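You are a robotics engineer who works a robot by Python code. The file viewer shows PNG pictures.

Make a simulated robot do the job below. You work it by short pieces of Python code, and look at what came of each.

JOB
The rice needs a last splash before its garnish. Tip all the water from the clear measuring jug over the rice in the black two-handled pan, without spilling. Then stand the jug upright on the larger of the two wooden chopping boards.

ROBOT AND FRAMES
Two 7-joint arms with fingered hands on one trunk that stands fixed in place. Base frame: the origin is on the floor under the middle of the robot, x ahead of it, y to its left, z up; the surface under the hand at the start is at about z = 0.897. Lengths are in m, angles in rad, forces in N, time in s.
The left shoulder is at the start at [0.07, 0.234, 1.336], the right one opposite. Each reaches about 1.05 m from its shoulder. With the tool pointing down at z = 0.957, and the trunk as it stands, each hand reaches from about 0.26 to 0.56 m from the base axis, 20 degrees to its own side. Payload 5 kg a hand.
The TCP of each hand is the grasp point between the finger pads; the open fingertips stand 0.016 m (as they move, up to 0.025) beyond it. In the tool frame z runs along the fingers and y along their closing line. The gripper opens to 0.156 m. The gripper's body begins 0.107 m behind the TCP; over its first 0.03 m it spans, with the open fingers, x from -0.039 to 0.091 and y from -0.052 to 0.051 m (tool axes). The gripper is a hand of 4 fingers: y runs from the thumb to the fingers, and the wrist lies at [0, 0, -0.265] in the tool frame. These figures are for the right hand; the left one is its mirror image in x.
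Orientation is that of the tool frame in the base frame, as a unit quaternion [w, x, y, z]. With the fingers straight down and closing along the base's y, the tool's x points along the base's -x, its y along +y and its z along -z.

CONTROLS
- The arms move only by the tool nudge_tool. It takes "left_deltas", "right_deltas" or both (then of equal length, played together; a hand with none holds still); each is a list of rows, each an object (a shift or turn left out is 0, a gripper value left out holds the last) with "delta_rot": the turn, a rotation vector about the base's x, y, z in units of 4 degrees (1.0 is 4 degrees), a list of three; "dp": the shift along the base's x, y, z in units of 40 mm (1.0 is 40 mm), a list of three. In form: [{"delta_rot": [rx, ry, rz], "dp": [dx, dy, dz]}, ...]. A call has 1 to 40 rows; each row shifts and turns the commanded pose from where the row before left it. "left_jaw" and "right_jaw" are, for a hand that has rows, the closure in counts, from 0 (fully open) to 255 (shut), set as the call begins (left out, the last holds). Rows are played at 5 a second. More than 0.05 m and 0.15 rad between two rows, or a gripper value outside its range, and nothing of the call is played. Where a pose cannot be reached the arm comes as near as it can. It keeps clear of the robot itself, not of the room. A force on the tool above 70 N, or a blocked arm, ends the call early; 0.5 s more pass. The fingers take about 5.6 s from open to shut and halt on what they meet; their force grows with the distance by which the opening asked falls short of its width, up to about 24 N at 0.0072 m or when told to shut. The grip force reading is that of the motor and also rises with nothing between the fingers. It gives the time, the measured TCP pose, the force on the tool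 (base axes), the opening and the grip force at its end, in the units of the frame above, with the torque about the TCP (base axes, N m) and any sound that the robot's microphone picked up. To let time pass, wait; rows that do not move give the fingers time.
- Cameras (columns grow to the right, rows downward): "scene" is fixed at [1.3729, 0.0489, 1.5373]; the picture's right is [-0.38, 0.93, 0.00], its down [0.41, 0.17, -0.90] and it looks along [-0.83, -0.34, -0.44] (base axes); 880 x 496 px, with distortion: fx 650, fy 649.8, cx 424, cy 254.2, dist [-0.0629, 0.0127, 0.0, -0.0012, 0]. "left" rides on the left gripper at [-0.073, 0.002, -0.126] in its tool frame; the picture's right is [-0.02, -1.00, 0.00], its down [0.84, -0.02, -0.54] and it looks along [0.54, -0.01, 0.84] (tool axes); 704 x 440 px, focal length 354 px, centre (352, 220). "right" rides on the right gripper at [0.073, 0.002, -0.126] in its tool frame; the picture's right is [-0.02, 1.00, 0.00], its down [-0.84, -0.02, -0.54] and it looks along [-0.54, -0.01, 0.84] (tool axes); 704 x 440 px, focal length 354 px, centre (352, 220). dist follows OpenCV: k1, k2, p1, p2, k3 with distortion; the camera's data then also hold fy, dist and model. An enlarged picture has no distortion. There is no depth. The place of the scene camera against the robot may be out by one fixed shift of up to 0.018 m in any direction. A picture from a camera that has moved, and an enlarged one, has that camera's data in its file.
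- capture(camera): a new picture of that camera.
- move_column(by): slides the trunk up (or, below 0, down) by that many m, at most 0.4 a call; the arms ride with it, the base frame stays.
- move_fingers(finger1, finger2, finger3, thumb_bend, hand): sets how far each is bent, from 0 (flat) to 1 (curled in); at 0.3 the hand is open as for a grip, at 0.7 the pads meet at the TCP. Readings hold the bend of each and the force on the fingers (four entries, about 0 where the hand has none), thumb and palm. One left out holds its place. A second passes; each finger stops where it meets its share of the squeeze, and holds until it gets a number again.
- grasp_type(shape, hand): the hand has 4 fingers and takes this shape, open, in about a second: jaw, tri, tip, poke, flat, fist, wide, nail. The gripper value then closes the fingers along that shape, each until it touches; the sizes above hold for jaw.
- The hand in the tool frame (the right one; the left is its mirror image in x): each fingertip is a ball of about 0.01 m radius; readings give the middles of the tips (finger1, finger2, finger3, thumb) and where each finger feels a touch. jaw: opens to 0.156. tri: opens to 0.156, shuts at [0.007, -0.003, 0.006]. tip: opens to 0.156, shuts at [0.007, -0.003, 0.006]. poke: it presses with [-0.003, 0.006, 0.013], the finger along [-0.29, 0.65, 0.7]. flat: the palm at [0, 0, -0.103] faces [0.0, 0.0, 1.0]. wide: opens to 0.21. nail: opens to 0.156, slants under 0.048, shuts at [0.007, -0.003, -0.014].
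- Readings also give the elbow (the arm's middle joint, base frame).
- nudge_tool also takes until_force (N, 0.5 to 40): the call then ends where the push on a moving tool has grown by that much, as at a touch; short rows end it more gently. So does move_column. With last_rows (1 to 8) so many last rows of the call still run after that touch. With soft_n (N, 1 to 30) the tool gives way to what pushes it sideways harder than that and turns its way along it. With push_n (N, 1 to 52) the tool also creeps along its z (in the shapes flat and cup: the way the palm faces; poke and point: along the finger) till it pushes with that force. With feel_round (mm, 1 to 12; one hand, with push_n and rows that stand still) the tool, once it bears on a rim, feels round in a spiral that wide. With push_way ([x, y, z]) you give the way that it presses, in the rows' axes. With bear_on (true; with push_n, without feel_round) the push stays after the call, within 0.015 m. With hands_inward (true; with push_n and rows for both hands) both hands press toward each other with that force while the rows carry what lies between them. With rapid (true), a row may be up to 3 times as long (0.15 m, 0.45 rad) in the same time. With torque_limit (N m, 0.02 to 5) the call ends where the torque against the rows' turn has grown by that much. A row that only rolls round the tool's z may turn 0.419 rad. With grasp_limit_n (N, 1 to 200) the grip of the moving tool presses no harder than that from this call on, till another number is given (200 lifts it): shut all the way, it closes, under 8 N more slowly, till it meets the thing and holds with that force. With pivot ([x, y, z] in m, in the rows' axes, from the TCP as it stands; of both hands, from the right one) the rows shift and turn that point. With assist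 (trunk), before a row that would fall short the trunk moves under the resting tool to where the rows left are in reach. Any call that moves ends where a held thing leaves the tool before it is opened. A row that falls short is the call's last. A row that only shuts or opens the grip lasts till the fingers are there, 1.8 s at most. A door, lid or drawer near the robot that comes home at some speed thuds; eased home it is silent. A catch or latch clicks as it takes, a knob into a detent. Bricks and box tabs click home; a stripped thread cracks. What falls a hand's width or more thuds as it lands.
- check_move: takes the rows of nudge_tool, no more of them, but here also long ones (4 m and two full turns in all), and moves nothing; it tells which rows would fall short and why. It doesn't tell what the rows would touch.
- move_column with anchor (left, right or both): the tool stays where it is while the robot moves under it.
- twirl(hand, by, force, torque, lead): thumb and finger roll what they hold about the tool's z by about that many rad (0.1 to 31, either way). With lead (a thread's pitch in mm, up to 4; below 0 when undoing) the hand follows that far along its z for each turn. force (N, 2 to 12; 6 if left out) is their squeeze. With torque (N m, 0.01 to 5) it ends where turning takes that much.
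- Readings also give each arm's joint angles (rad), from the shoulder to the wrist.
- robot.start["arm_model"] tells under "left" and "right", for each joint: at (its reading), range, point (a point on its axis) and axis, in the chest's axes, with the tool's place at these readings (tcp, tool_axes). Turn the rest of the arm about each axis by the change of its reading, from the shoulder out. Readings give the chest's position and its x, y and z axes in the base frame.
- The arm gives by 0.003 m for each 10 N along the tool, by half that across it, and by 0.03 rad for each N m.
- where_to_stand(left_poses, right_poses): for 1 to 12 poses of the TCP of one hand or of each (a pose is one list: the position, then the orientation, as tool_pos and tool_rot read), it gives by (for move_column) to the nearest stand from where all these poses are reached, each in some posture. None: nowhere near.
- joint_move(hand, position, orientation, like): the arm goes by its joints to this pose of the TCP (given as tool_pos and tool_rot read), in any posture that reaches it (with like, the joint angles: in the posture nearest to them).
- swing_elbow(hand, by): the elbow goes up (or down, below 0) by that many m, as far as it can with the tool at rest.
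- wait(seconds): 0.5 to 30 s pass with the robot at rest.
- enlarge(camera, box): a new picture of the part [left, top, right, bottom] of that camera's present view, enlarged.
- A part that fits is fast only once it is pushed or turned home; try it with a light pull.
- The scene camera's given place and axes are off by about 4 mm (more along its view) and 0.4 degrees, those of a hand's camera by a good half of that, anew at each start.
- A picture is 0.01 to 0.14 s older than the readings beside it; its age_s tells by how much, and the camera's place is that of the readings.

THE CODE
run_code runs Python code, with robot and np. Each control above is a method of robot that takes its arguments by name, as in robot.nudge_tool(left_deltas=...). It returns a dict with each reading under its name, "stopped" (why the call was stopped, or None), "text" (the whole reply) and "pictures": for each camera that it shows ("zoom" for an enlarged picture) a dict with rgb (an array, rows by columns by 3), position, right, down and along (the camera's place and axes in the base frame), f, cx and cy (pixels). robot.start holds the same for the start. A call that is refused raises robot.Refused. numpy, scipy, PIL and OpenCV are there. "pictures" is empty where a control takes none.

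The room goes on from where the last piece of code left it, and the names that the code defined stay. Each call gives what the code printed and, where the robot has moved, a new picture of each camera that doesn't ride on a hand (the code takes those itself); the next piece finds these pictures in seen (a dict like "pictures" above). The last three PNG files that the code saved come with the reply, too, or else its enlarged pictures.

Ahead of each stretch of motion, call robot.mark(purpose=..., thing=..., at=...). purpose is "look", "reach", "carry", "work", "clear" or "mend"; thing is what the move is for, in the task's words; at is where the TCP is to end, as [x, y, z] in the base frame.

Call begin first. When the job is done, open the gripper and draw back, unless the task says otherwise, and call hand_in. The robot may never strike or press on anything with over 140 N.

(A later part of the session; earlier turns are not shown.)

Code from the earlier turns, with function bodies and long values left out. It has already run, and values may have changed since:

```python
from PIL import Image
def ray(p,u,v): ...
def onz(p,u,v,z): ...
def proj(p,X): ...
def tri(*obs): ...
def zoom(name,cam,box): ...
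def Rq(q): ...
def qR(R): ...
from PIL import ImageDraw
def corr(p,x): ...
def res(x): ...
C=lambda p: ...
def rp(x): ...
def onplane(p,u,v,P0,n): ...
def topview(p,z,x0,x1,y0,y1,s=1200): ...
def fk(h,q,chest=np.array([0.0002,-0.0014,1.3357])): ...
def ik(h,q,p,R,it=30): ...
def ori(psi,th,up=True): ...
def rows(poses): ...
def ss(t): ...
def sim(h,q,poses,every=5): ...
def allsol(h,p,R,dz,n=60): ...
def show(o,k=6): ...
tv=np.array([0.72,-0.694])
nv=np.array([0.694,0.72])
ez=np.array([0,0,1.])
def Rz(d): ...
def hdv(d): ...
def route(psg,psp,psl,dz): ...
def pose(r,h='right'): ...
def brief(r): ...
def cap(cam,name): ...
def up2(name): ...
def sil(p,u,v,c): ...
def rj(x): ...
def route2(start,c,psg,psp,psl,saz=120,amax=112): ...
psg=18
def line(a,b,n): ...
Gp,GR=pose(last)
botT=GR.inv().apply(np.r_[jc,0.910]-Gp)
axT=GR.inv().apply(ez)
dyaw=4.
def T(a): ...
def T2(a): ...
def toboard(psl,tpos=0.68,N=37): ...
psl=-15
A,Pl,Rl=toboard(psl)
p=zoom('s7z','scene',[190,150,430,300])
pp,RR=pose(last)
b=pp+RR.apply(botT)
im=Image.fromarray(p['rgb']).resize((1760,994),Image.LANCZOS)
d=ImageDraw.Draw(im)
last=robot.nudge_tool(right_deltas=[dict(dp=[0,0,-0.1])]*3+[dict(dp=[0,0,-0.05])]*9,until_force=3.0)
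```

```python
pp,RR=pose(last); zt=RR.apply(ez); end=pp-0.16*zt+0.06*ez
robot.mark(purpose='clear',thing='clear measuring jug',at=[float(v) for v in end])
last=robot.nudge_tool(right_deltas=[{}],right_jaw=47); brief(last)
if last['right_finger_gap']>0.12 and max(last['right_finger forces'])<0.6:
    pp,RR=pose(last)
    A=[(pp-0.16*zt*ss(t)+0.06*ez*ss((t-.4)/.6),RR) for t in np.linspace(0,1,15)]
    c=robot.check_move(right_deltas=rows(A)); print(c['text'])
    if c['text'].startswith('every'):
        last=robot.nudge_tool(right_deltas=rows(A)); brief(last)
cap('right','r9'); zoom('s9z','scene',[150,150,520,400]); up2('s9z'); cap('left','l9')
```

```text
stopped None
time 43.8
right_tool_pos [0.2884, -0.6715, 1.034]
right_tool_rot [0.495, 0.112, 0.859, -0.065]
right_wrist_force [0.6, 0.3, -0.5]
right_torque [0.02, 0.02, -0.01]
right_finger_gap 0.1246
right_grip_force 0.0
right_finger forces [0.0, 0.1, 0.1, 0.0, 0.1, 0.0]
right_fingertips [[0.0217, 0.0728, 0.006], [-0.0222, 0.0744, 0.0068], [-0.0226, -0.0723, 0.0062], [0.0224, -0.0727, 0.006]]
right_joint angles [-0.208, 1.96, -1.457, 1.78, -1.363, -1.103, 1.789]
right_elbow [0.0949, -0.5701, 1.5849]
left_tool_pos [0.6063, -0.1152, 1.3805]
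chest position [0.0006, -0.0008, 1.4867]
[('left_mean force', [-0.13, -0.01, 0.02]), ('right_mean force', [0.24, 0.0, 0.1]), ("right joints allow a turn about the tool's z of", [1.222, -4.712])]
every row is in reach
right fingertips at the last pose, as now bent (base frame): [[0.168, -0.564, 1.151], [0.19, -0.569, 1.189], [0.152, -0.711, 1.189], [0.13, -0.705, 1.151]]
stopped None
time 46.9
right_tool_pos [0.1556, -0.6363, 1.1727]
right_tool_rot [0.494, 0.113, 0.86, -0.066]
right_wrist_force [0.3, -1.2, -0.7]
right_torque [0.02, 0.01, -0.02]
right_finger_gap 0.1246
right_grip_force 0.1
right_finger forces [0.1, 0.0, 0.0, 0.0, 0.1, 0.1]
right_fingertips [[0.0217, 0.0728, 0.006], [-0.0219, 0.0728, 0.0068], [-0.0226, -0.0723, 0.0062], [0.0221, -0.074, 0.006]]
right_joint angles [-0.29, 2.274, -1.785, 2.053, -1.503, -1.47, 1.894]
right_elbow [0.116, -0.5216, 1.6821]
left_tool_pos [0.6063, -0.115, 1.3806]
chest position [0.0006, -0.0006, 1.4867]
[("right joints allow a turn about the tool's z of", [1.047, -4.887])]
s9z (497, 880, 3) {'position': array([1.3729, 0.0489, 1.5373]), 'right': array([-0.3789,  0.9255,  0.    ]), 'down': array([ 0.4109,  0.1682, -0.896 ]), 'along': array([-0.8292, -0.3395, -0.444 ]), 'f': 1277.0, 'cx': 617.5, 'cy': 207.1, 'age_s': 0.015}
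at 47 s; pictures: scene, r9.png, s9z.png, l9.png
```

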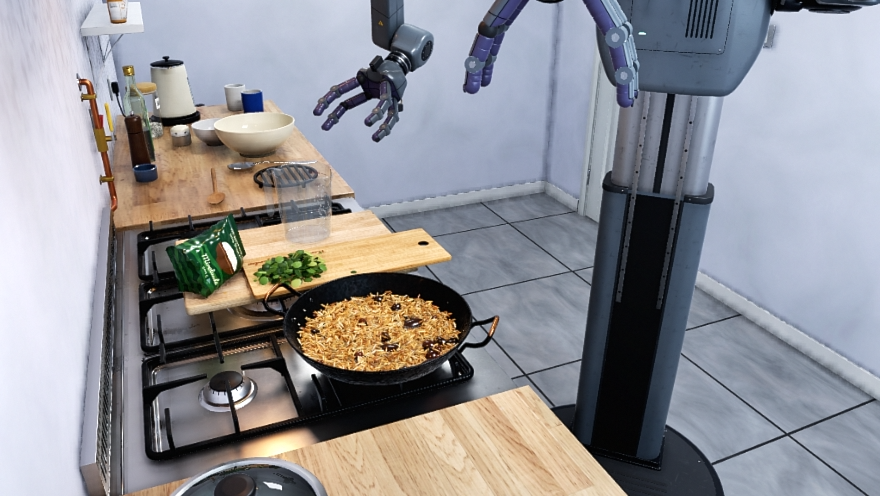

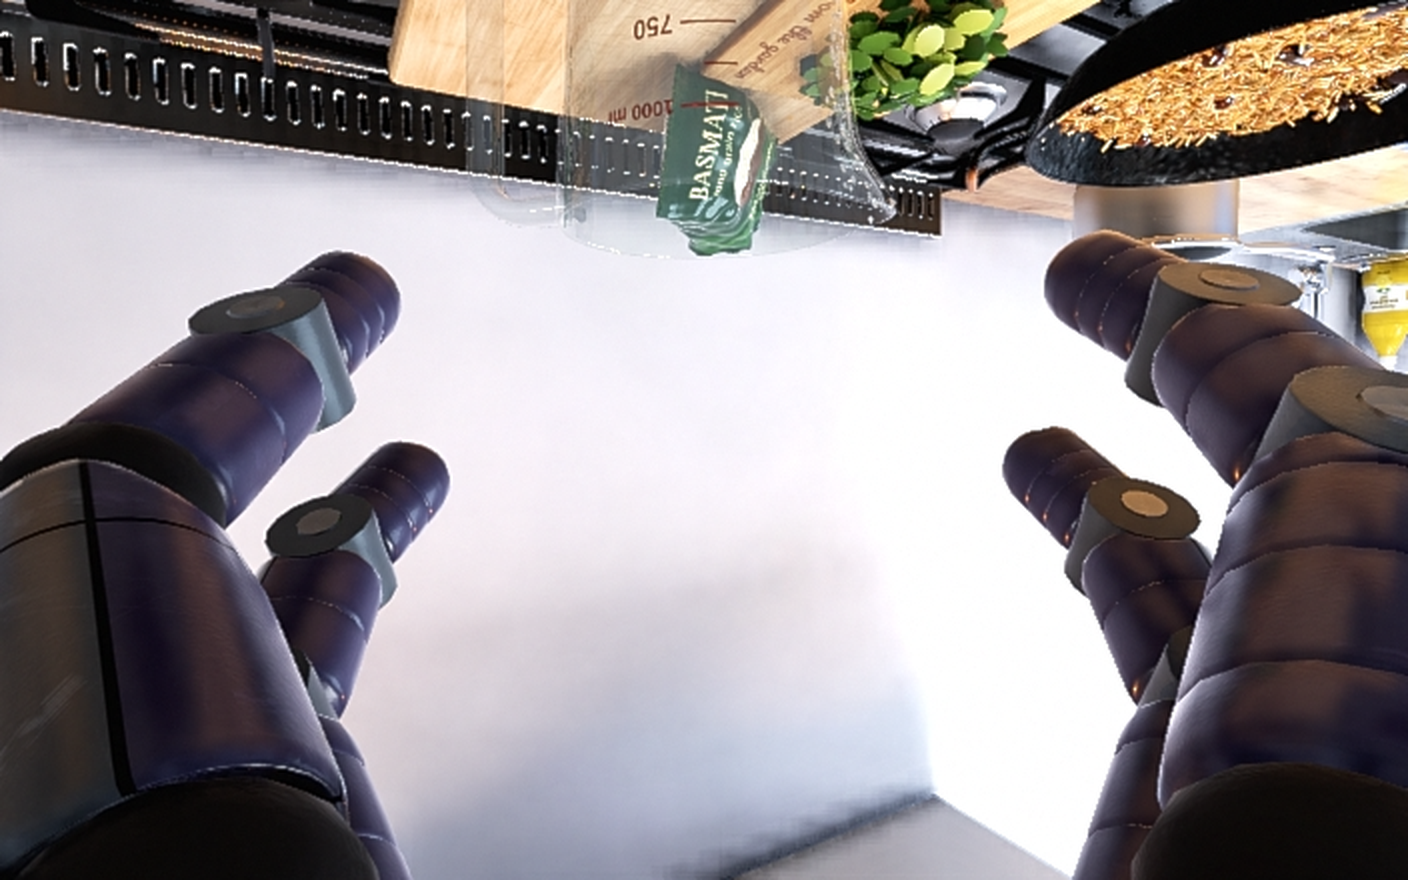

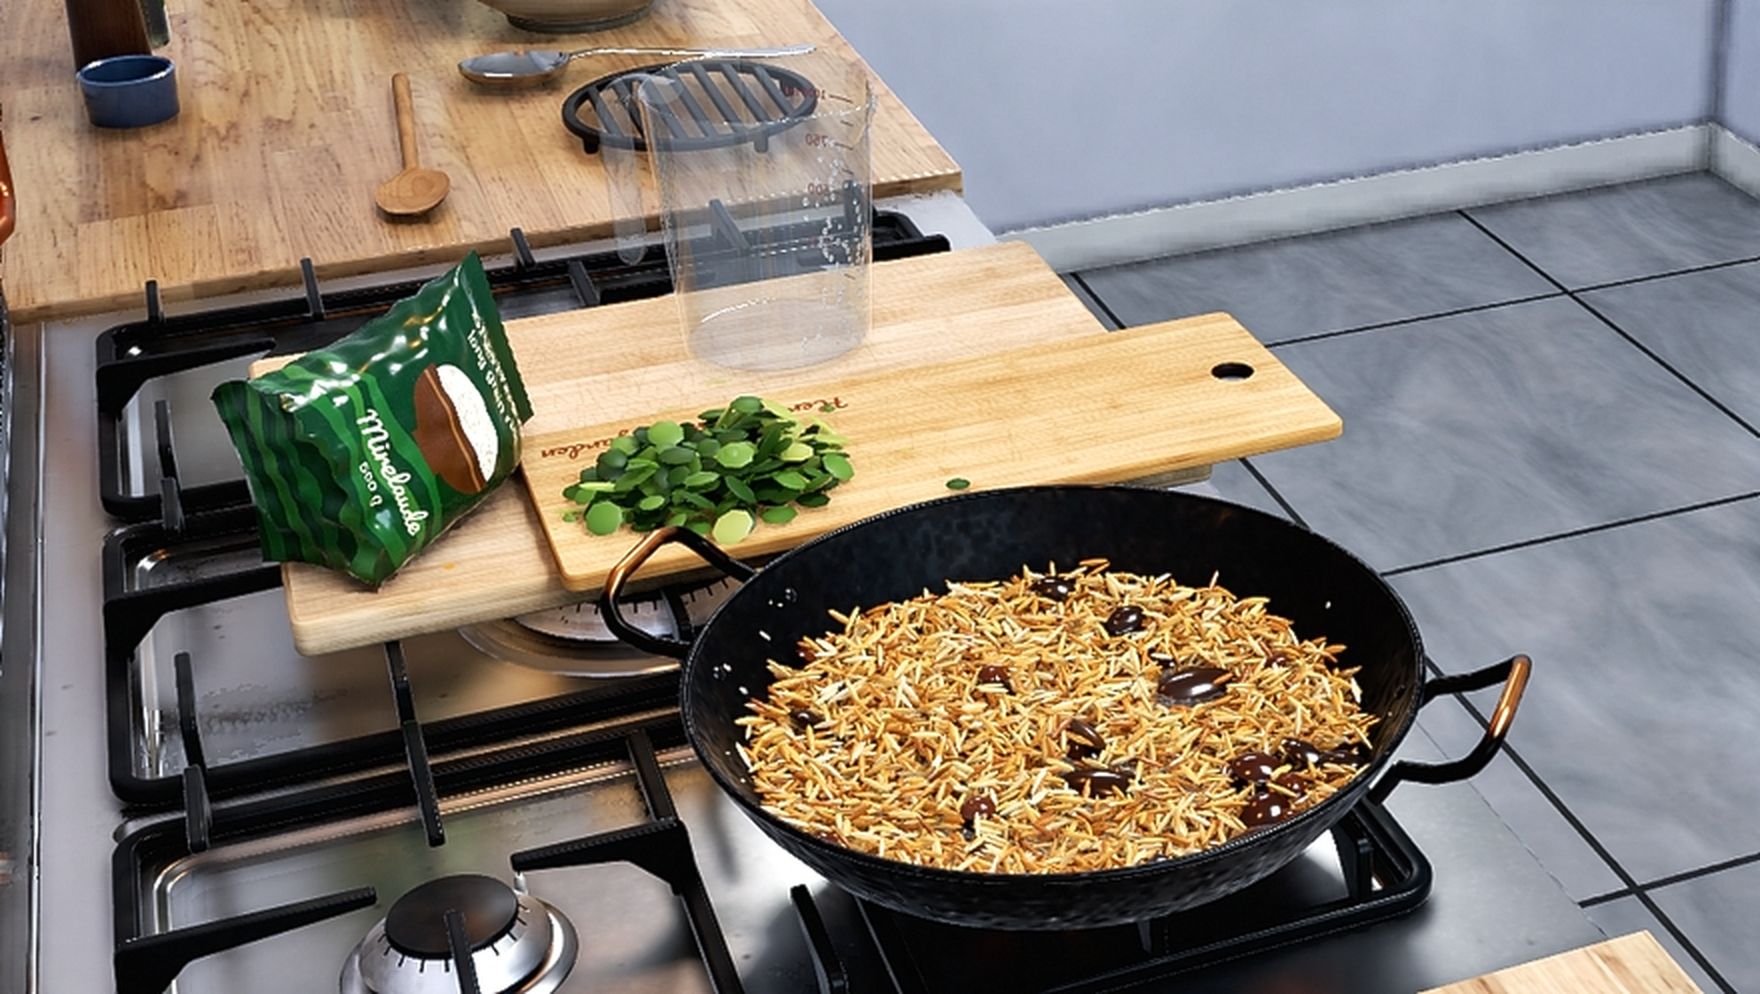

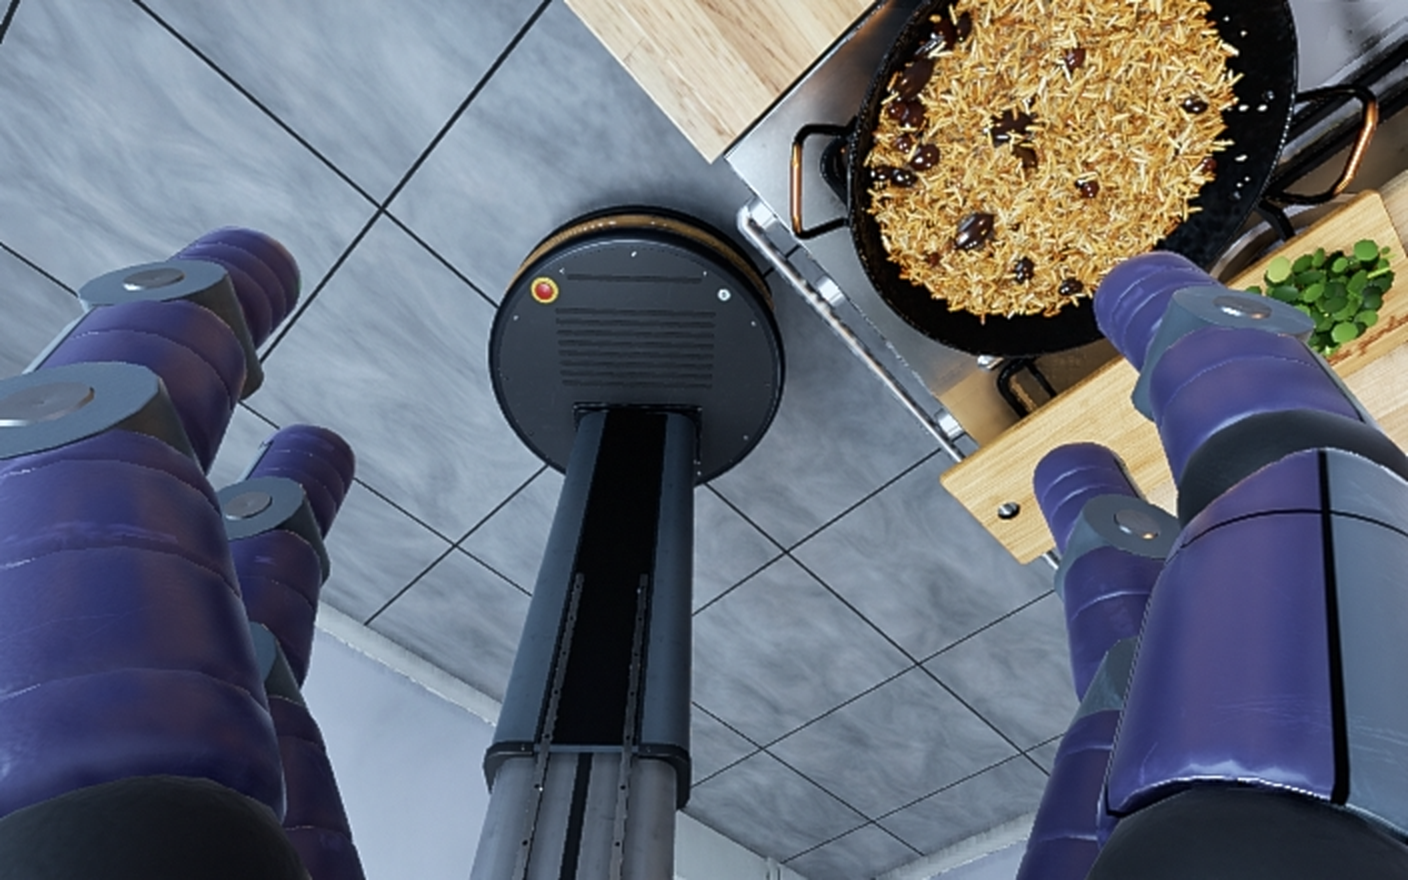

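Request:
hand_in()

```text
Handed in.
```

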